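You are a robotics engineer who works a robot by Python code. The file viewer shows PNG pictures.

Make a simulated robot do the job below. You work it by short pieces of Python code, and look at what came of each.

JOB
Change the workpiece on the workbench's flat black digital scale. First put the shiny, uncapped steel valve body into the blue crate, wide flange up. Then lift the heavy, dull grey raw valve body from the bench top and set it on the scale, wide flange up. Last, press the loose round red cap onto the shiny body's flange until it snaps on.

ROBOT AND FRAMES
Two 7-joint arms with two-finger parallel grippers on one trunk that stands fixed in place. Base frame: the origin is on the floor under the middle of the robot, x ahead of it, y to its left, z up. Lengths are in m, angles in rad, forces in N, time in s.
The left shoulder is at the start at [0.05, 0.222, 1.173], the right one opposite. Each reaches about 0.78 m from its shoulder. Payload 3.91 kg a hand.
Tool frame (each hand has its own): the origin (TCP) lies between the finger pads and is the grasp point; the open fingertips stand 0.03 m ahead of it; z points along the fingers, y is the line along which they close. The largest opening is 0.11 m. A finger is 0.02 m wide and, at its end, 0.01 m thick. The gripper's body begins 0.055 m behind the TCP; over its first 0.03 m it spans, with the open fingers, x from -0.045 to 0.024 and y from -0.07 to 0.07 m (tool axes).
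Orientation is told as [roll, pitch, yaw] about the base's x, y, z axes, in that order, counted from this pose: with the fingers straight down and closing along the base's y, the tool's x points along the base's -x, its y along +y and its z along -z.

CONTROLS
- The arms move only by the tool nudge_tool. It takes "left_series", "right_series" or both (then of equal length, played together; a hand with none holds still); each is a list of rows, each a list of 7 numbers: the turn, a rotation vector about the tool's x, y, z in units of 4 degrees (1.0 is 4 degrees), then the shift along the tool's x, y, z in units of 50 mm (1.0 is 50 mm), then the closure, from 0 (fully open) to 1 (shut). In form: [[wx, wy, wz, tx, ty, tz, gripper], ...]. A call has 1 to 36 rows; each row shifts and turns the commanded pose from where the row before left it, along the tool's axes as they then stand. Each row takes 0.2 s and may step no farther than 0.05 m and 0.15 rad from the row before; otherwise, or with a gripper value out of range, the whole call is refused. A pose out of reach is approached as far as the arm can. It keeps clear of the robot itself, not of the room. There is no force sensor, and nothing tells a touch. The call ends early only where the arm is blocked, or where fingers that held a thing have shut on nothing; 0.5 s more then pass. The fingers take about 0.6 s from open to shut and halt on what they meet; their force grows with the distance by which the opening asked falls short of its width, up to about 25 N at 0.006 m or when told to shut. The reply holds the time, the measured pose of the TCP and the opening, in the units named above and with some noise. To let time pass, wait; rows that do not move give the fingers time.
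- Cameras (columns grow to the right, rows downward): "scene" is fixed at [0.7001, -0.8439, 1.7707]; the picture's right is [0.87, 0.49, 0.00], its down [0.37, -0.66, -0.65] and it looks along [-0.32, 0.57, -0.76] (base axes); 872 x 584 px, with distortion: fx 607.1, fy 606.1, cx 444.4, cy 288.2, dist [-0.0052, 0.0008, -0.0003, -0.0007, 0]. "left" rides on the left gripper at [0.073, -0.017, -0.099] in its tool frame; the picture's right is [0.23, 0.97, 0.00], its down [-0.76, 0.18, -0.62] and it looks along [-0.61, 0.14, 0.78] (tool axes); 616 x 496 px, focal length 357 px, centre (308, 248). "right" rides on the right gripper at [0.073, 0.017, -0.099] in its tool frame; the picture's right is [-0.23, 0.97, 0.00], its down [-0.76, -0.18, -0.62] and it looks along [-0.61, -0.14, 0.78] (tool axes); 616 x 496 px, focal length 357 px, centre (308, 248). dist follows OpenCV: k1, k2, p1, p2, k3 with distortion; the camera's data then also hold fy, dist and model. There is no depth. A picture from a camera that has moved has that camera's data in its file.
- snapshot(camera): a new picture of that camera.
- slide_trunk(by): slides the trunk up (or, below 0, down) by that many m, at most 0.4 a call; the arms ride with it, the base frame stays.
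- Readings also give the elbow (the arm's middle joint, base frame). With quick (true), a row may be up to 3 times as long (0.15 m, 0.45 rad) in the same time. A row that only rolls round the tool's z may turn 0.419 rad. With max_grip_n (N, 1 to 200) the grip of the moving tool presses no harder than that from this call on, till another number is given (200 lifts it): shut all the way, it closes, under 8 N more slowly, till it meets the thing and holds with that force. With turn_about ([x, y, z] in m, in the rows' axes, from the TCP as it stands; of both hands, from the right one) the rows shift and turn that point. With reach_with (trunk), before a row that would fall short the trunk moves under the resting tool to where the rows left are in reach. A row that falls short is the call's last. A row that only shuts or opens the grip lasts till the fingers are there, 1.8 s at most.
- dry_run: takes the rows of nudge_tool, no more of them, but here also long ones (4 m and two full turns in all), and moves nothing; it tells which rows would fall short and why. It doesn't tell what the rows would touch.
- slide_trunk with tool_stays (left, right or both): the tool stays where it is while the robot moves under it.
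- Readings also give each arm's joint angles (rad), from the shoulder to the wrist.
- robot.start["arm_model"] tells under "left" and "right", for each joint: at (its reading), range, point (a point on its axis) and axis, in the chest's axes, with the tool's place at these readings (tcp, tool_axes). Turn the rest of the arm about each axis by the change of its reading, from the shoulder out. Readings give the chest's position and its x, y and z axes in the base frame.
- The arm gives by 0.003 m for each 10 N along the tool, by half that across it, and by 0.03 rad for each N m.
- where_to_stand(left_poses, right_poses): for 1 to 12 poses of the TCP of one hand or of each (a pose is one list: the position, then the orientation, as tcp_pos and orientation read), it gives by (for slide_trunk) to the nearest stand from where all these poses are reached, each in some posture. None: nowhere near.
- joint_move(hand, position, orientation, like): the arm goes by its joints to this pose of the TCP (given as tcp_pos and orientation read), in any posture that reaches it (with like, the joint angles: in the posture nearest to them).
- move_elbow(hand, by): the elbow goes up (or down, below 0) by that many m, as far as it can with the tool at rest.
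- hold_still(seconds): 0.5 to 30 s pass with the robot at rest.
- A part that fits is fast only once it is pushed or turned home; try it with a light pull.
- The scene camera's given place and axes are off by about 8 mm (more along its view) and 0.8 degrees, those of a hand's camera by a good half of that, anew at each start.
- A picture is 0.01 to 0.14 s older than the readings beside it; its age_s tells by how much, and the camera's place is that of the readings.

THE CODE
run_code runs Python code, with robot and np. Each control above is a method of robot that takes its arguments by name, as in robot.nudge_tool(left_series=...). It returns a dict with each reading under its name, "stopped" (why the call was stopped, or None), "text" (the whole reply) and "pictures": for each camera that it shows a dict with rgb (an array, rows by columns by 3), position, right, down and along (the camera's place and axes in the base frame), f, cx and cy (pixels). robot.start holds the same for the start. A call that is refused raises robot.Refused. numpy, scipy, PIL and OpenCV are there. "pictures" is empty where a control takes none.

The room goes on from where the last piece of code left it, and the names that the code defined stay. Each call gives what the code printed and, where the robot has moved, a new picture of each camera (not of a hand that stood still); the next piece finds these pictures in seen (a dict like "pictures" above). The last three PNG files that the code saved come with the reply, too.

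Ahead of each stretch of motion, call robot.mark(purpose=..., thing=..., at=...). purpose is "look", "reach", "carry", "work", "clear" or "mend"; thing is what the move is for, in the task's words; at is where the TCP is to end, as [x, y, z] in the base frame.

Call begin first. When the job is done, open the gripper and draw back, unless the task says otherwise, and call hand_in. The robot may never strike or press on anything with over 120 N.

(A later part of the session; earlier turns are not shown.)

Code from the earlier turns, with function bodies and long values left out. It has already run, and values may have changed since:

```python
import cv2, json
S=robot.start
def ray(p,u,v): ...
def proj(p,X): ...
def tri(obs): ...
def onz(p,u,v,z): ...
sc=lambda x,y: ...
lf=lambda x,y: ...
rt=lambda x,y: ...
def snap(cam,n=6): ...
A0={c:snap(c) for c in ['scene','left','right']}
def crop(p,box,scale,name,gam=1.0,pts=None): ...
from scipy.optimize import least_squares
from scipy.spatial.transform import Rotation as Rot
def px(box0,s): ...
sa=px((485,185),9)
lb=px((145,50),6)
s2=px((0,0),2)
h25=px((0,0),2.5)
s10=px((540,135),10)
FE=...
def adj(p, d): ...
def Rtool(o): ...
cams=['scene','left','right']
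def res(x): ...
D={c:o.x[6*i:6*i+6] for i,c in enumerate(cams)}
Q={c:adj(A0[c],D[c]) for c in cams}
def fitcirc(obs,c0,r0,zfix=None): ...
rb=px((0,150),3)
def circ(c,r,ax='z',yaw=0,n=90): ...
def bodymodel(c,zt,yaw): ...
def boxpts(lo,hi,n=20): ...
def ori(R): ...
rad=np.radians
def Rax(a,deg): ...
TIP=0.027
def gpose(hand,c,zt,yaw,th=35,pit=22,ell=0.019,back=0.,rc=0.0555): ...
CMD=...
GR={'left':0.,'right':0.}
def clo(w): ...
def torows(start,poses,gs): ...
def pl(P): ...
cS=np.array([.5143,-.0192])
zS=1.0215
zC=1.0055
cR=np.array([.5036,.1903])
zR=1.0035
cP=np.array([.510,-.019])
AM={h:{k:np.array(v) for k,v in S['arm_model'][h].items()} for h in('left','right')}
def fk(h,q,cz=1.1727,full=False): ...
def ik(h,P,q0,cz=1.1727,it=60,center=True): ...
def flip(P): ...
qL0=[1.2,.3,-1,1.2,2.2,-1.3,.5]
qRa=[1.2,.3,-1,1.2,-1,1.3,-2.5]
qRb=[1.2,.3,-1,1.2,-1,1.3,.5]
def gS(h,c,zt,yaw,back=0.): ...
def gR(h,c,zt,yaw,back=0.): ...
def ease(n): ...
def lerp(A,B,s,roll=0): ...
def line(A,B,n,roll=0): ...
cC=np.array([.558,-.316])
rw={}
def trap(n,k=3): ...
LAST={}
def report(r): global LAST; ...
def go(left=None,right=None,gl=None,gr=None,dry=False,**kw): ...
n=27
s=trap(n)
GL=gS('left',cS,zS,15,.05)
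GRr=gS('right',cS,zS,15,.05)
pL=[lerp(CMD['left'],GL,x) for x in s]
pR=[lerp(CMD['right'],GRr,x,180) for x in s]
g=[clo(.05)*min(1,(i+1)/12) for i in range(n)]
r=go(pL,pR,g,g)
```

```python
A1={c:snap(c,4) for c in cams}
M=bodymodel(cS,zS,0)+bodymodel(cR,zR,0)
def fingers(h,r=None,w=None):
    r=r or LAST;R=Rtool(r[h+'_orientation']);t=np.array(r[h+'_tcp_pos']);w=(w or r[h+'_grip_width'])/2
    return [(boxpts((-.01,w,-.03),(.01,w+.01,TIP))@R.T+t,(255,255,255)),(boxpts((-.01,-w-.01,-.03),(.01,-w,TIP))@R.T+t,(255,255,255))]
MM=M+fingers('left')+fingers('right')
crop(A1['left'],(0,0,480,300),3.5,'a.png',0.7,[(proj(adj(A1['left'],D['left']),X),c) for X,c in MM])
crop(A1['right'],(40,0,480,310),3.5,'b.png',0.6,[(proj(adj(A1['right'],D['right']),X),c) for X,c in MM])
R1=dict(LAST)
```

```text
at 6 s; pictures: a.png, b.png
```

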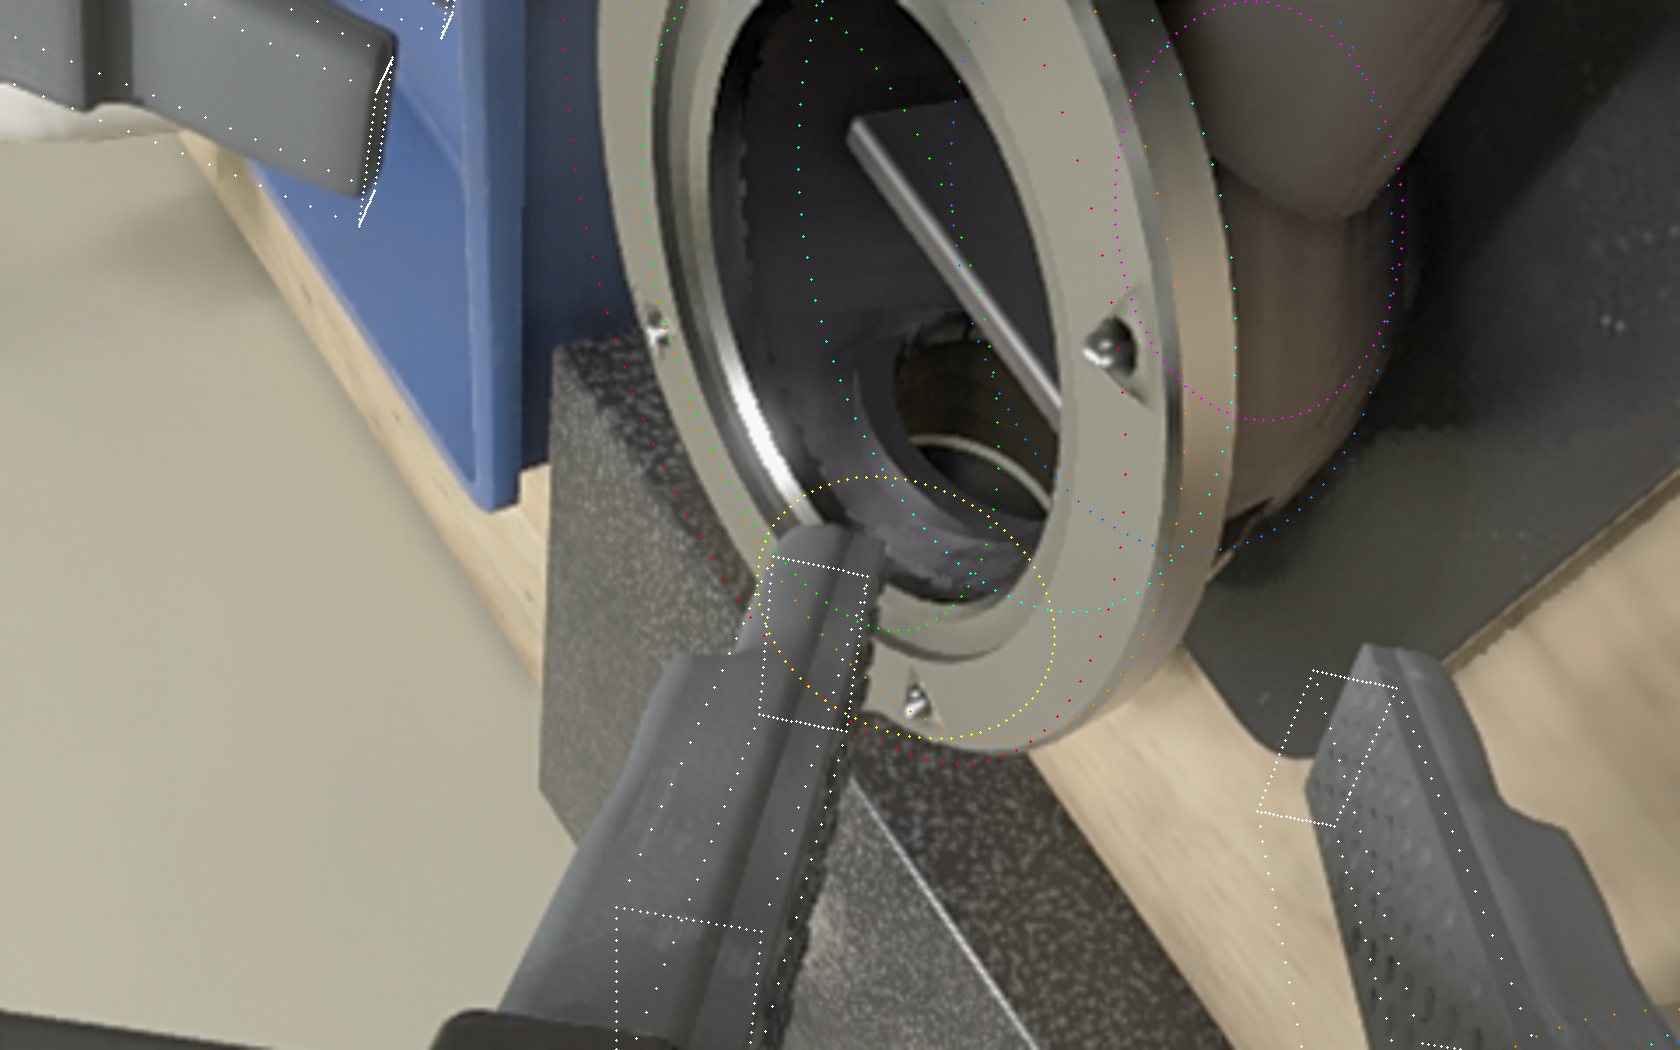

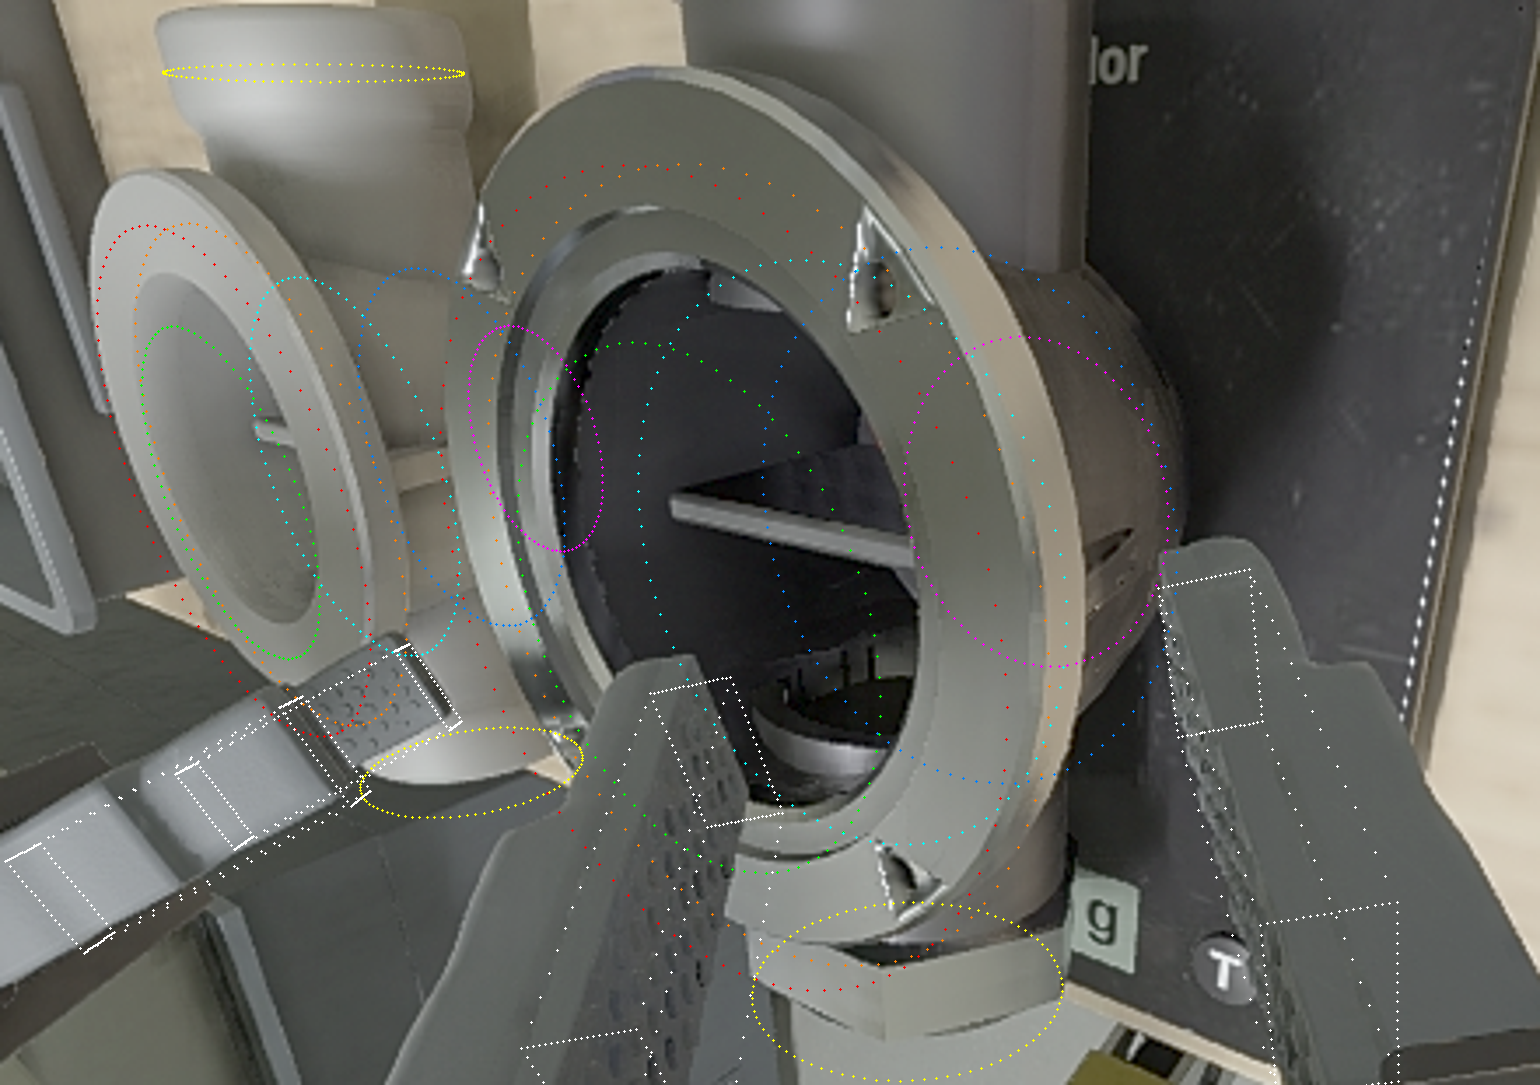

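```python
l35=px((0,0),3.5);r35=px((40,0),3.5)
VIEWS={'scene':(A0['scene'],'scene'),'left':(A0['left'],'left'),'right':(A0['right'],'right'),'l1':(A1['left'],'left'),'r1':(A1['right'],'right')}
for k,q in {'h-+':(1108,345),'h++':(916,703),'h+-':(657,330)}.items():FE[k]['l1']=l35(*q)
for k,q in {'h+-':(874,285),'h++':(484,270),'h--':(900,880),'h-+':(567,745),'div':(673,505),'T':(1225,968),'da':(1137,970),'db':(1139,887),'hx4':(1063,925),'hx3':(1066,985),'hx2':(884,968),'hx1':(884,1040)}.items():FE[k]['r1']=r35(*q)
FE['div2']=dict(left=lb(298,795),l1=l35(853,130))
FE['k3']=dict(left=h25(902,460),l1=(499,234.5))
FE['gr']=dict(left=h25(842,735),l1=(369,323.5))
# finger corners: view, reading, hand, sx, sy, uv
FO=[('left',S,'left',1,-1,h25(411,338)),('left',S,'left',-1,-1,h25(418,460)),('left',S,'left',1,1,h25(1155,503)),('left',S,'left',-1,1,h25(1101,597)),
('right',S,'right',1,-1,h25(415,508)),('right',S,'right',-1,-1,h25(468,597)),('right',S,'right',1,1,h25(1139,350)),('right',S,'right',-1,1,h25(1138,470)),
('l1',R1,'left',1,-1,l35(884,540)),('l1',R1,'left',1,1,l35(1366,645)),('l1',R1,'left',-1,1,l35(1306,790)),
('r1',R1,'right',1,-1,r35(692,655)),('r1',R1,'right',-1,-1,r35(747,805)),('r1',R1,'right',1,1,r35(1162,552)),
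('r1',R1,'left',-1,1,r35(400,635)),('r1',R1,'left',1,1,r35(455,712))]
def BA(verbose=True):
    global D,Q,PT,FG
    keys=list(FE);vs=[v for v in VIEWS if VIEWS[v][1]!='scene']
    X0=np.array([tri([(VIEWS[c][0],*uv) for c,uv in FE[k].items()])[0] for k in keys]);nv=len(vs)
    def unpack(x):
        D={c:x[6*i:6*i+6] for i,c in enumerate(cams)};fg=x[18:21];E=dict(zip(vs,x[21:21+6*nv].reshape(-1,6)));X=x[21+6*nv:].reshape(-1,3)
        return D,fg,E,X,{v:adj(p,D[c]+E.get(v,0)) for v,(p,c) in VIEWS.items()}
    def res(x,pr=False):
        D,fg,E,X,Q=unpack(x);r=[]
        for k,Xk in zip(keys,X):
            for c,uv in FE[k].items():
                e=proj(Q[c],Xk)[0]-uv;r+=list(e/(0.5 if c in cams else 1.))
                if pr and np.abs(e).max()>1.5:print(k,c,e)
        for v,rd,h,sx,sy,uv in FO:
            Xf=Rtool(rd[h+'_orientation'])@[sx*fg[0],sy*(rd[h+'_grip_width']/2+fg[1]),fg[2]]+rd[h+'_tcp_pos']
            p,c=VIEWS[v];e=proj(adj(p,D[c]) if c==h else Q[v],Xf)[0]-uv;r+=list(e/1.5)
            if pr and np.abs(e).max()>2:print('finger',v,h,sx,sy,e)
        for c in cams:
            s=1 if c=='scene' else .55
            r+=list(D[c][:3]/(rad(.8)*s))+list(D[c][3:]/(.008*s))
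        for v in vs:r+=list(E[v][:3]/.002)+list(E[v][3:]/.0006)
        r+=list((fg-[.01,0,.03])/[.002,.001,.003])
        I=keys.index
        for grp in (['h--','h-+','h+-','h++'],['c1','c2','c3','c4'],['k1','k2','k3'],['hx1','hx2','hx5','hx6']):
            z=X[[I(k) for k in grp],2];r+=list((z-z.mean())/.0005)
        return np.array(r)
    o=least_squares(res,np.r_[np.zeros(18),.01,0,.03,np.zeros(6*nv),X0.ravel()],loss='soft_l1',f_scale=2,x_scale=.001)
    D,FG,E,X,Q=unpack(o.x);PT=dict(zip(keys,X));res(o.x,True)
    print(o.cost,D,FG)
    for k in keys:print(k,PT[k])
BA()
```

```text
finger left left 1 1 [-0.8926 -3.2962]
finger l1 left 1 1 [2.1012 1.7901]
finger r1 right -1 -1 [ 0.4635 -3.1631]
finger r1 left -1 1 [-3.0847 -0.7841]
finger r1 left 1 1 [-3.012   0.2264]
40.903534697313574 {'scene': array([-0.0011,  0.0085, -0.0041,  0.0005,  0.0041,  0.0038]), 'left': array([-0.0053,  0.0006,  0.0008, -0.004 ,  0.0008,  0.01  ]), 'right': array([-0.0009, -0.0045,  0.0009,  0.0011, -0.0004,  0.0057])} [0.0099 0.0016 0.0294]
h-- [ 0.4782 -0.0626  1.0169]
h-+ [0.4785 0.0212 1.0171]
h+- [ 0.5627 -0.0626  1.0168]
h++ [0.5624 0.0212 1.0171]
T [ 0.4141 -0.0756  0.9212]
da [ 0.4025 -0.0505  0.9186]
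db [ 0.4265 -0.0507  0.9195]
hx1 [ 0.4242 -0.0396  0.9975]
hx2 [ 0.4414 -0.0395  0.9974]
hx3 [ 0.4256 -0.0592  0.9628]
hx4 [ 0.4415 -0.0593  0.9642]
hx5 [ 0.6163 -0.0399  0.9975]
hx6 [ 0.6167 -0.0013  0.9972]
div [0.5201 0.0147 0.9905]
k1 [0.7245 0.3435 0.9022]
k2 [0.515  0.3886 0.9022]
c1 [ 0.5317 -0.3871  0.9039]
c2 [ 0.5884 -0.3357  0.9038]
c3 [ 0.6081 -0.3993  0.904 ]
c4 [ 0.6719 -0.3703  0.9042]
c5 [ 0.4342 -0.3537  0.9761]
c6 [ 0.4367 -0.3089  0.9755]
div2 [ 0.5211 -0.0563  0.9895]
k3 [0.5297 0.123  0.9022]
gr [0.7236 0.1484 0.9015]
at 6 s; pictures: none, as the robot has not moved
```

```python
def remeasure():
    obs=[(Q['scene'],s10(*q)) for q in [(620,108),(800,142),(950,240),(1010,360),(940,478),(750,525),(560,492),(420,410),(343,280),(420,160)]]+[(Q['left'],h25(*q)) for q in [(933,580),(960,650),(1050,688),(1130,675),(1274,525),(1240,450),(1140,414),(1040,435),(965,500)]]
    print('raw flange',fitcirc(obs,[.51,.2,1.0],.07))
    obs=[(Q['scene'],s10(*q)) for q in [(460,275),(520,192),(640,168),(800,212),(900,335),(850,415),(720,447),(560,402)]]+[(Q['left'],h25(*q)) for q in [(990,580),(1010,630),(1075,652),(1130,473),(1050,490),(1005,535)]]
    print('raw bore',fitcirc(obs,[.51,.2,1.0],.045))
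    obs=[(Q['scene'],s2(*q)) for q in [(706,967),(770,992),(801,1060),(780,1125),(735,1162),(625,1150),(593,1075),(620,1005)]]
    obs2=[(Q['right'],rb(*q)) for q in [(117,315),(135,360),(180,398),(232,421),(135,272),(200,251),(270,265),(325,298)]]
    print('cap',fitcirc(obs+obs2,[.43,-.65,.92],.07))
    print('crate rim inner',[onz(Q['scene'],*s2(*q),.976) for q in [(972,590),(812,828),(825,842),(1298,1085),(1322,1078),(1415,785),(1400,762),(990,588)]])
    print('crate floor',[onz(Q['scene'],*s2(*q),.904) for q in [(976,640),(840,845),(1378,815),(1295,1078)]])
    print('edge',[onz(Q['scene'],*s2(*q),.901) for q in [(497,1166),(735,835),(980,495),(1195,200)]],[onz(Q['right'],*h25(*q),.901) for q in [(5,591),(350,518),(800,420),(1100,354),(1530,259)]])
    print('scale',[onz(Q['scene'],*sa(*q),.919) for q in [(75,635),(300,325),(180,760),(900,1070),(1030,1050),(1120,860)]],[onz(Q['left'],*h25(*q),.919) for q in [(410,70),(412,330),(480,14),(820,110),(858,190),(760,550)]])
remeasure()
TIP=.029
cS=np.array([.5205,-.0207]);zS=1.0175;cR=np.array([.5105,.189]);zR=0.9985
MM=bodymodel(cS,zS,0)+bodymodel(cR,zR,0)+fingers('left')+fingers('right')
crop(A1['left'],(0,0,480,300),3.5,'a.png',0.7,[(proj(Q['l1'],X),c) for X,c in MM])
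crop(A1['right'],(40,0,480,310),3.5,'b.png',0.6,[(proj(Q['r1'],X),c) for X,c in MM])
```

```text
raw flange (array([0.5106, 0.1886, 0.9976, 0.0669]), np.float64(0.0015438610539970227))
raw bore (array([0.5107, 0.1892, 0.9988, 0.0446]), np.float64(0.001286830684389409))
cap (array([ 0.4494, -0.6516,  0.9125,  0.0706]), np.float64(0.002084376375158889))
crate rim inner [array([ 0.4429, -0.2243,  0.976 ]), array([ 0.4437, -0.4852,  0.976 ]), array([ 0.4578, -0.4903,  0.976 ]), array([ 0.8075, -0.4899,  0.976 ]), array([ 0.8196, -0.4781,  0.976 ]), array([ 0.8195, -0.2314,  0.976 ]), array([ 0.8046, -0.2166,  0.976 ]), array([ 0.4553, -0.2147,  0.976 ])]
crate floor [array([ 0.4489, -0.2186,  0.904 ]), array([ 0.4472, -0.4544,  0.904 ]), array([ 0.8109, -0.2184,  0.904 ]), array([ 0.814 , -0.4539,  0.904 ])]
edge [array([ 0.3698, -0.7676,  0.901 ]), array([ 0.3693, -0.4864,  0.901 ]), array([ 0.3694, -0.05  ,  0.901 ]), array([0.3725, 0.5682, 0.901 ])] [array([ 0.3659, -0.7558,  0.901 ]), array([ 0.3673, -0.5002,  0.901 ]), array([ 0.3672, -0.21  ,  0.901 ]), array([ 0.3668, -0.04  ,  0.901 ]), array([0.366 , 0.1767, 0.901 ])]
scale [array([ 0.3917, -0.083 ,  0.919 ]), array([0.3929, 0.03  , 0.919 ]), array([ 0.4271, -0.1049,  0.919 ]), array([ 0.5895, -0.1098,  0.919 ]), array([ 0.6105, -0.0918,  0.919 ]), array([ 0.6093, -0.0336,  0.919 ])] [array([ 0.4121, -0.1039,  0.919 ]), array([ 0.51  , -0.1049,  0.919 ]), array([ 0.3894, -0.08  ,  0.919 ]), array([0.3906, 0.0427, 0.919 ]), array([0.4136, 0.0642, 0.919 ]), array([0.5866, 0.0646, 0.919 ])]
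at 6 s; pictures: a.png, b.png
```

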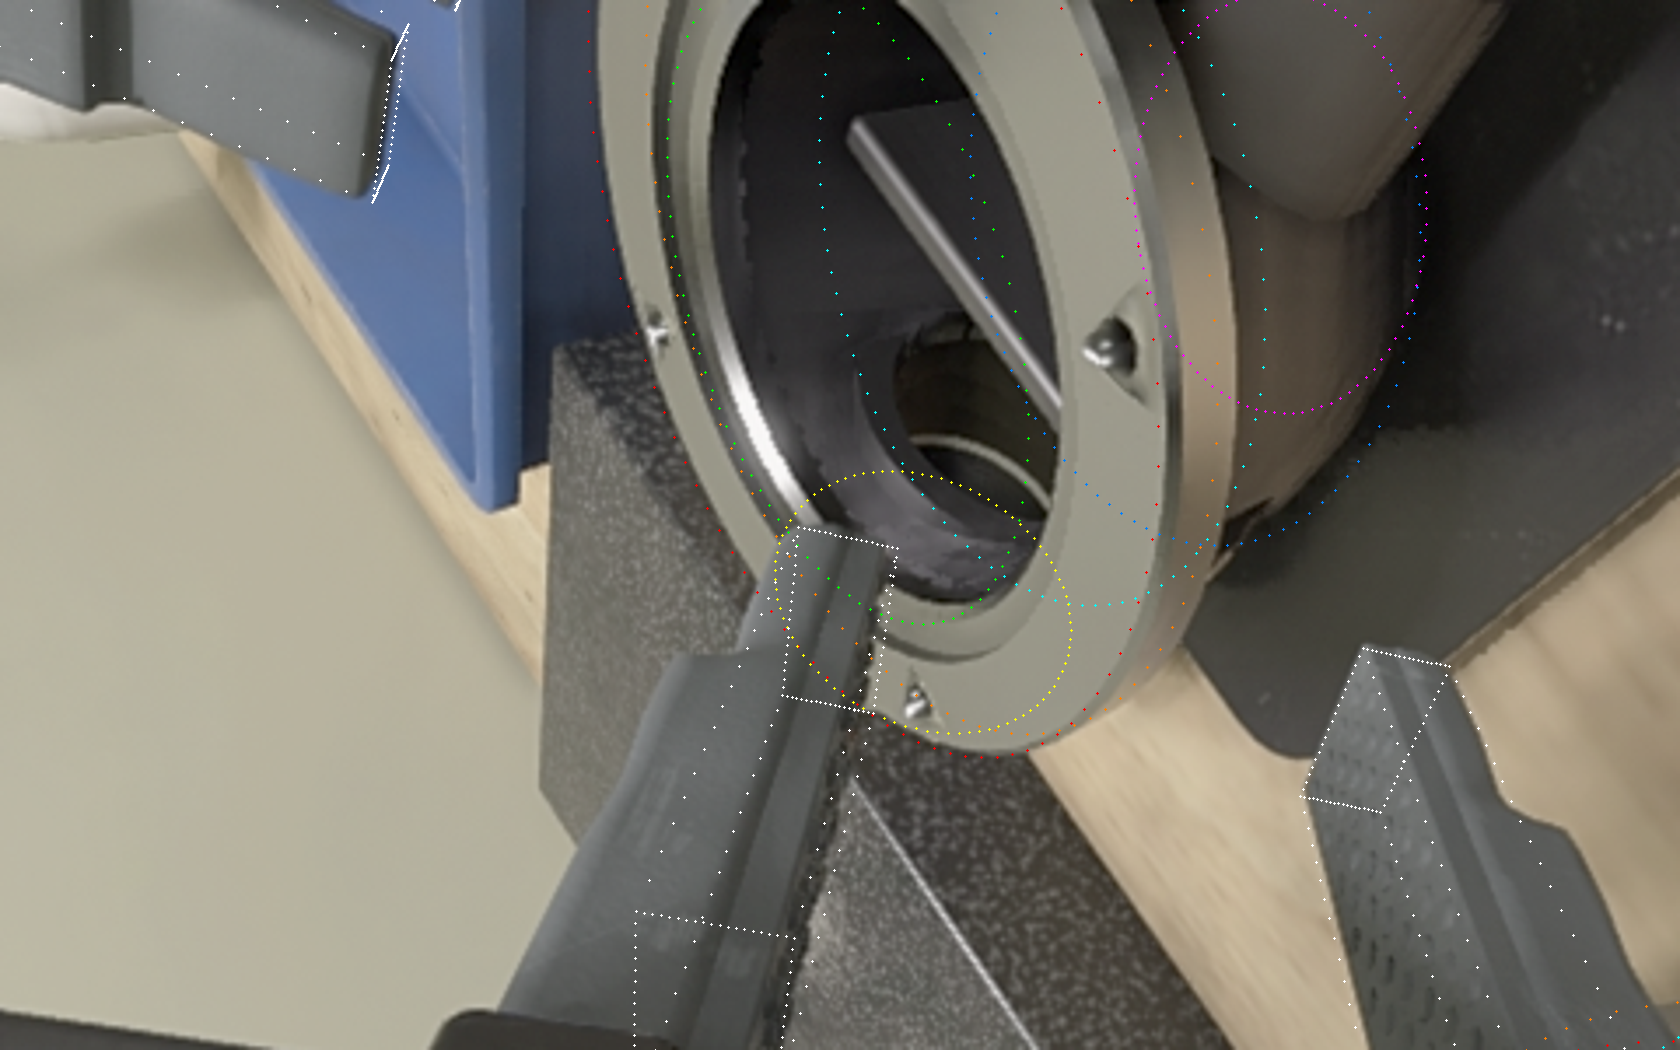

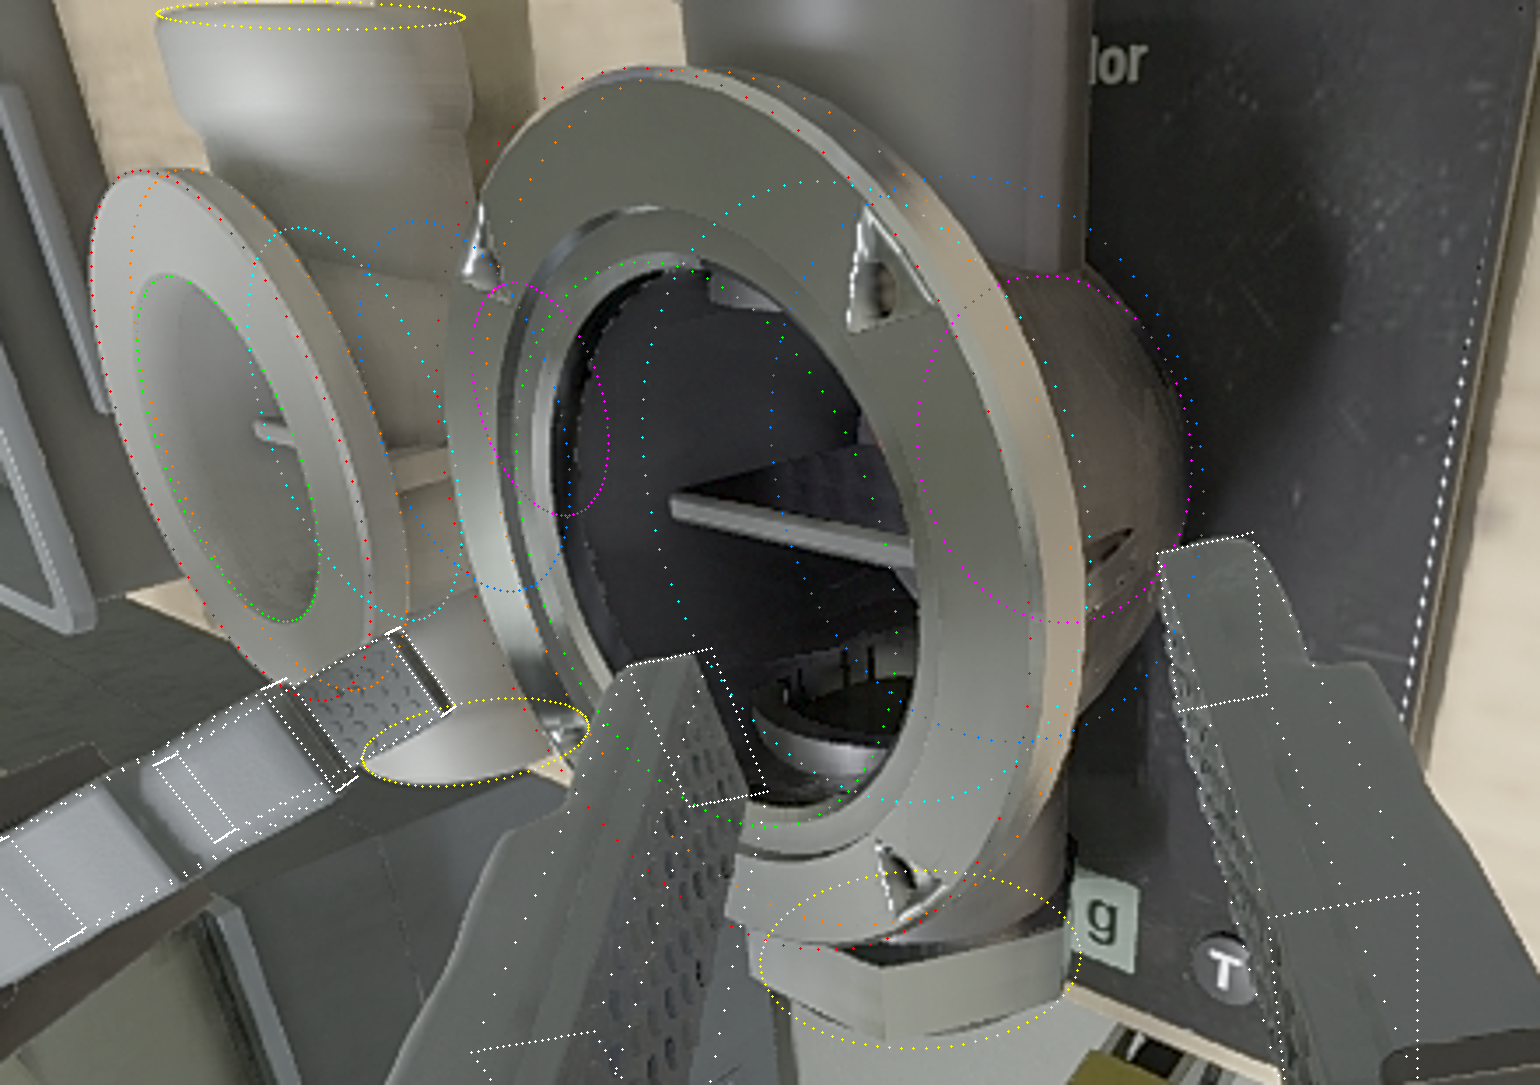

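```python
zS=1.017;zR=.998
n=6
pL=line(CMD['left'],gS('left',cS,zS,15),n);pR=line(CMD['right'],gS('right',cS,zS,15),n)
pL+=[pL[-1]];pR+=[pR[-1]];g=[clo(.05)]*n+[1.]
robot.mark(purpose='reach',thing='shiny steel valve body',at=[float(x) for x in pR[-1][0]])
r=go(pL,pR,g,g)
```

```text
stopped: None t 8.3 chest [-0.0007, -0.0, 1.1727]
left [0.501  0.0415 1.0199] err mm [-0.   1.5 -0.3] rot deg [ 0.51 -0.32 -0.17] w 0.0251 q [1.484, 0.737, -1.538, 1.885, 1.286, -0.773, 1.602]
right [ 0.5335 -0.0826  1.0204] err mm [ 0.3 -1.5 -0.1] rot deg [ 0.08 -0.53  0.61] w 0.0255 q [1.834, 0.644, -1.988, 1.51, -0.852, 0.77, 0.365]
at 8 s; pictures: scene, right, left
```

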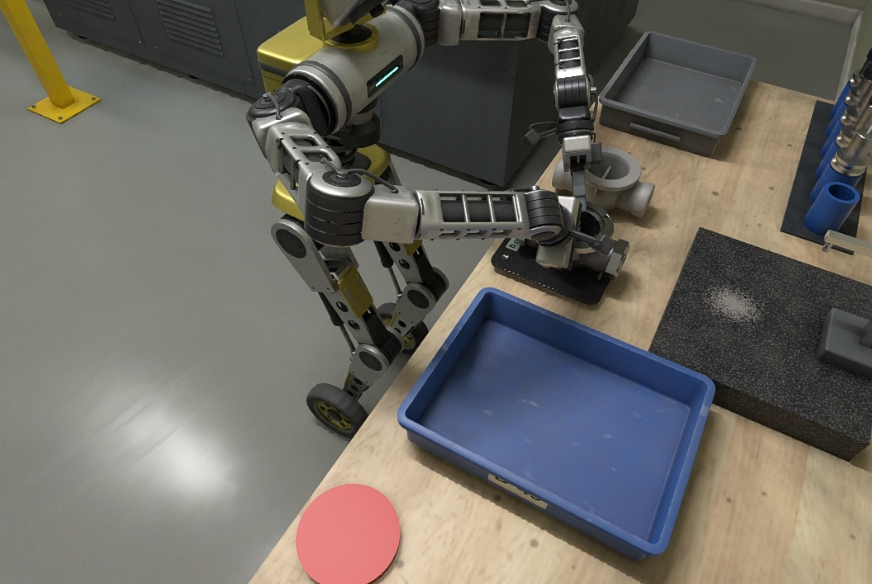

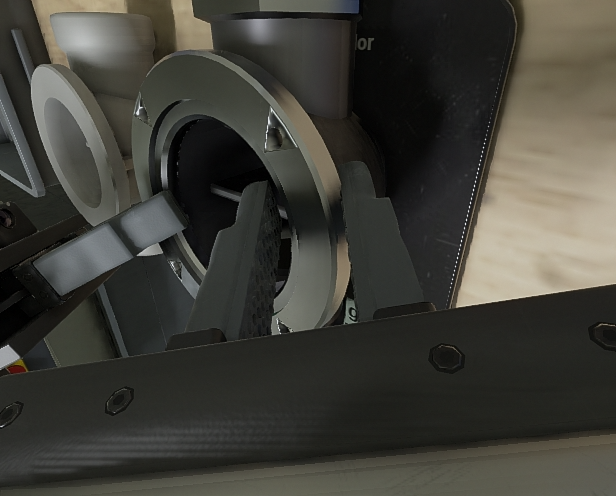

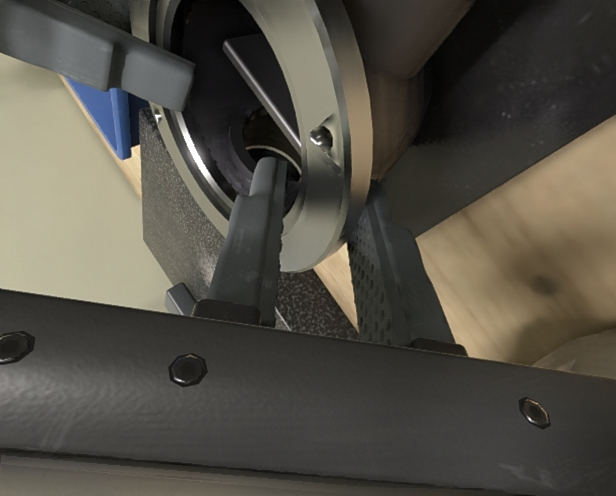

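```python
B0={c:seen[c] for c in cams}
def carry(gf,way):
    return [gf('left',c,z,y) for c,z,y in way],[gf('right',c,z,y) for c,z,y in way]
pL,pR=carry(gS,[(cS,zS+.09*s,15) for s in ease(8)])
robot.mark(purpose='carry',thing='shiny steel valve body',at=[float(x) for x in pR[-1][0]])
r=go(pL,pR)
```

```text
stopped: None t 10.4 chest [0.0017, -0.0003, 1.1726]
left [0.5026 0.0414 1.1084] err mm [ 1.6  1.4 -1.8] rot deg [ 0.6  0.8 -0.3] w 0.025 q [1.656, 0.721, -1.449, 1.852, 1.511, -0.935, 1.555]
right [ 0.5336 -0.0816  1.1074] err mm [ 0.4 -0.5 -3.1] rot deg [-0.25  0.13  0.6 ] w 0.025 q [1.997, 0.632, -1.948, 1.468, -0.778, 0.942, 0.428]
at 10 s; pictures: scene, right, left
```

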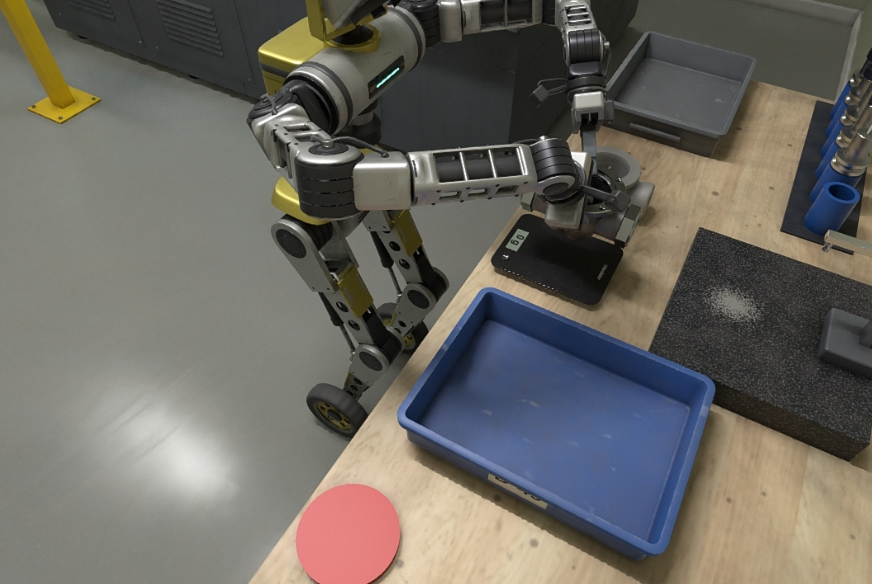

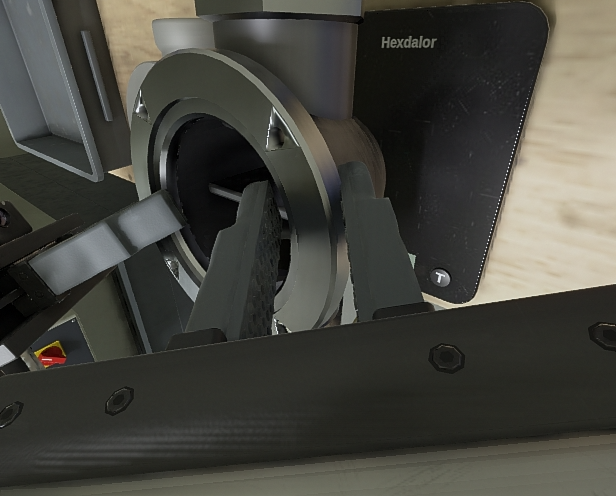

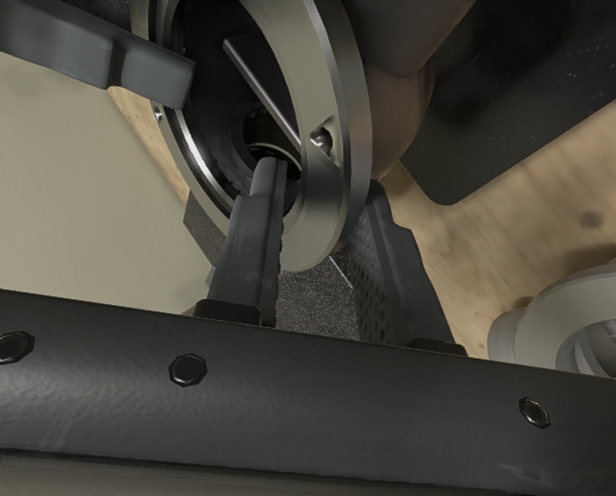

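```python
cC=np.array([.565,-.318]);zC=1.002
n=22;way=[]
sm=lambda t:(lambda u:u*u*(3-2*u))(np.clip(t,0,1))
for i in range(1,n+1):
    a=sm(i/16);b=sm((i-13)/9)
    way.append((cS+(cC-cS)*a,zS+.09+(zC+.014-zS-.09)*b,15-2*a))
pL,pR=carry(gS,way)
a={h+'_series':torows(CMD[h],p+[gS(h,cC,zC-.003,13)],[1.]*(n+1)) for h,p in(('left',pL),('right',pR))}
t=robot.dry_run(**a)['text'];print(t)
if 'every row is in reach' in t:
    robot.mark(purpose='carry',thing='shiny steel valve body',at=[float(x) for x in gS('right',cC,zC,13)[0]])
    r=go(pL,pR)
```

```text
every row is in reach
stopped: None t 15.3 chest [0.0028, -0.0016, 1.1711]
left [ 0.5494 -0.2567  1.0152] err mm [ 1.8 -0.1 -4. ] rot deg [0.49 0.66 0.47] w 0.025 q [1.518, -0.321, -1.574, 0.794, 1.377, -0.744, 1.525]
right [ 0.5773 -0.3803  1.0171] err mm [ 1.7 -1.5 -2.4] rot deg [ 0.04 -0.19  0.66] w 0.025 q [1.684, 0.843, -1.901, 0.71, -0.639, 1.419, -0.384]
at 15 s; pictures: scene, right, left
```

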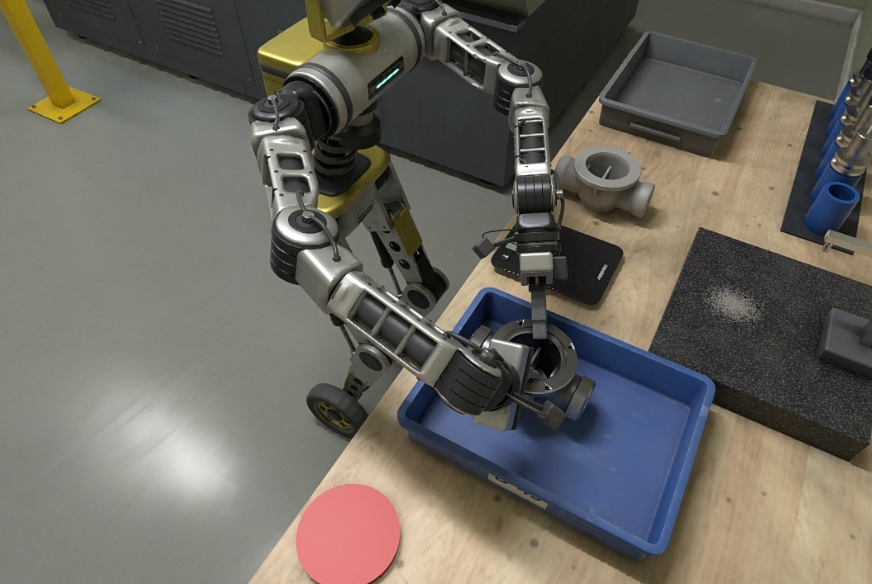

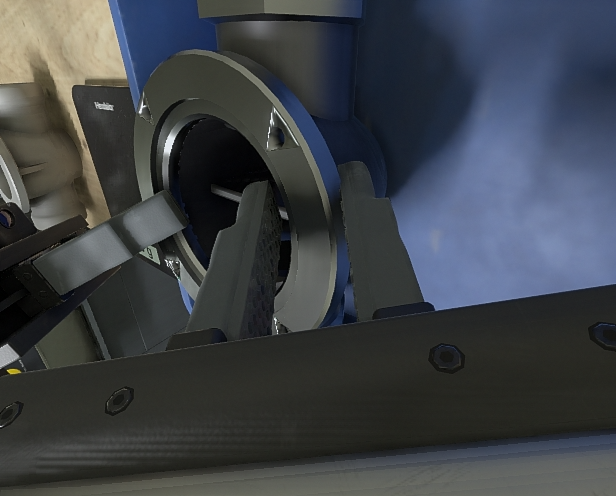

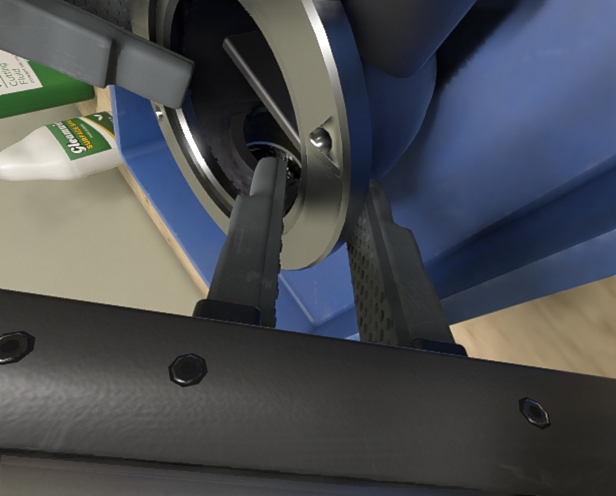

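```python
pL,pR=carry(gS,[(cC,zC+.014-.0145*s,13) for s in ease(4)])
r=go(pL,pR)
```

```text
stopped: None t 16.6 chest [0.0, 0.0005, 1.1716]
left [ 0.548  -0.2557  1.0077] err mm [0.4 0.9 3. ] rot deg [ 0.12 -0.32  0.1 ] w 0.025 q [1.496, -0.319, -1.587, 0.798, 1.351, -0.717, 1.532]
right [ 0.5759 -0.3805  1.0075] err mm [ 0.3 -1.7  2.5] rot deg [ 0.   -0.48  0.59] w 0.025 q [1.66, 0.84, -1.892, 0.702, -0.635, 1.407, -0.405]
at 17 s; pictures: scene, right, left
```

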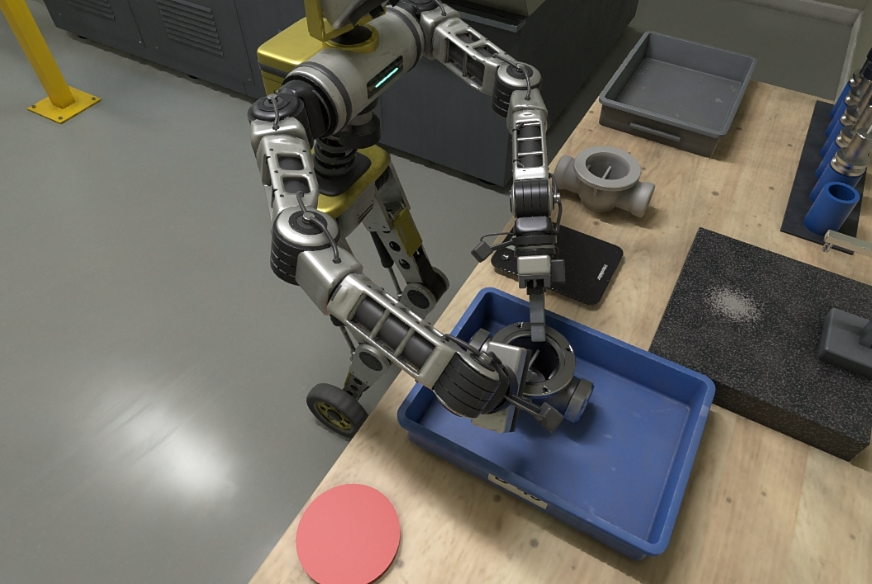

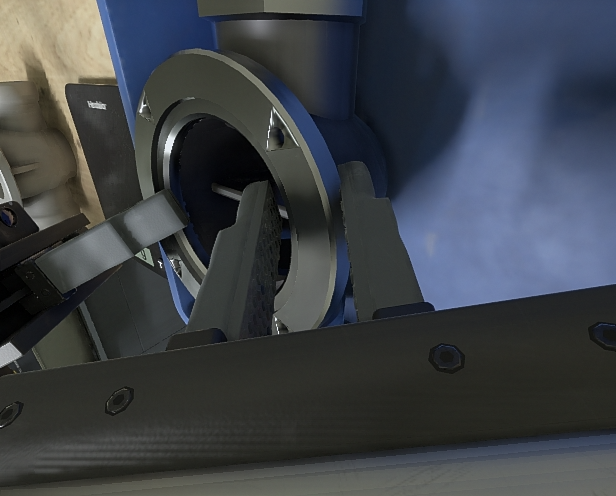

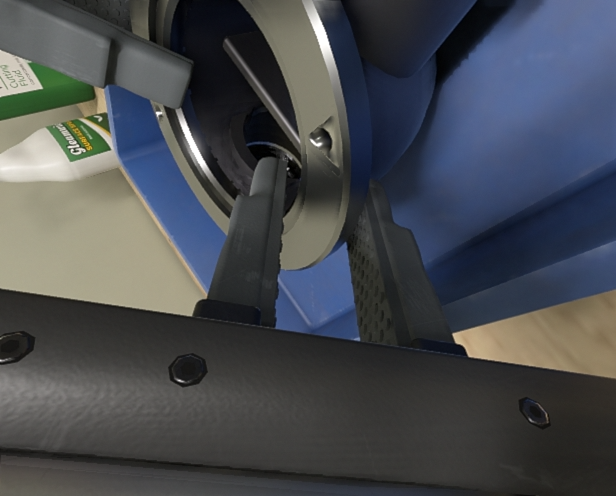

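```python
zC=1.0045;cR=np.array([.5106,.1889]);yR=-18
def up(P,dz): return P[0]+[0,0,dz],P[1]
out={};mv={}
for h in CMD:
    out[h]=[gS(h,cC,zC,13),gS(h,cC,zC,13)]+[up(gS(h,cC,zC,13,b),d) for b,d in((.008,0),(.024,0),(.04,.004),(.05,.018),(.052,.03))]
    A=out[h][-1];Bp=gR(h,cR,zR,yR,.045);n=18
    mv[h]=[up(lerp(A,Bp,s),.03*np.sin(np.pi*s**1.3)) for s in trap(n,4)]
go_=[1.,clo(.042)]+[clo(.042)]*5
a={h+'_series':torows(CMD[h],out[h]+mv[h]+[gR(h,cR,zR,yR)],go_+[clo(.05)]*19) for h in CMD}
t=robot.dry_run(**a)['text'];print(t)
if 'every row is in reach' in t:
    robot.mark(purpose='clear',thing='shiny steel valve body',at=[float(x) for x in out['right'][-1][0]])
    r=go(out['left'],out['right'],go_,go_)
    A2={c:snap(c,3) for c in cams};R2=dict(LAST)
    if not r['stopped']:
        robot.mark(purpose='reach',thing='raw valve body',at=[float(x) for x in gR('right',cR,zR,yR)[0]])
        r=go(mv['left'],mv['right'],clo(.05),clo(.05))
        A3={c:snap(c,3) for c in cams};R3=dict(LAST)
        MM=bodymodel(cC,zC,rad(-2))+bodymodel(cR,zR,0)
        crop(A3['left'],(0,0,480,300),3,'a.png',0.8,[(proj(adj(A3['left'],D['left']),X),c) for X,c in MM])
        crop(A3['right'],(40,0,480,310),3,'b.png',0.8,[(proj(adj(A3['right'],D['right']),X),c) for X,c in MM])
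        crop(A3['scene'],(440,290,620,440),7,'c.png',0.7,[(proj(Q['scene'],X),c) for X,c in MM])
```

```text
every row is in reach
stopped: None t 18.7 chest [-0.0003, -0.0001, 1.1747]
left [ 0.5251 -0.2243  1.0735] err mm [-1.4  0.8  0.3] rot deg [ 0.19  0.09 -0.08] w 0.0421 q [1.625, -0.147, -1.545, 1.108, 1.34, -0.831, 1.693]
right [ 0.5667 -0.4107  1.0777] err mm [ 0.3  0.1 -0.3] rot deg [-0.19 -0.03  0.2 ] w 0.0422 q [1.773, 0.827, -1.885, 0.565, -0.668, 1.595, -0.386]
stopped: None t 22.9 chest [0.0017, -0.001, 1.1738]
left [0.5272 0.2775 1.0357] err mm [ 0.1  0.1 -0.5] rot deg [ 0.15 -0.11 -0.08] w 0.0501 q [1.4, 0.922, -1.244, 1.19, 2.065, -1.513, 0.026]
right [0.4713 0.1092 1.0376] err mm [-0.7  1.6  1.4] rot deg [ 0.02 -0.23  0.17] w 0.0502 q [2.295, -0.082, -2.386, 1.682, -1.21, 0.201, 1.955]
at 23 s; pictures: scene, right, left, a.png, b.png, c.png
```

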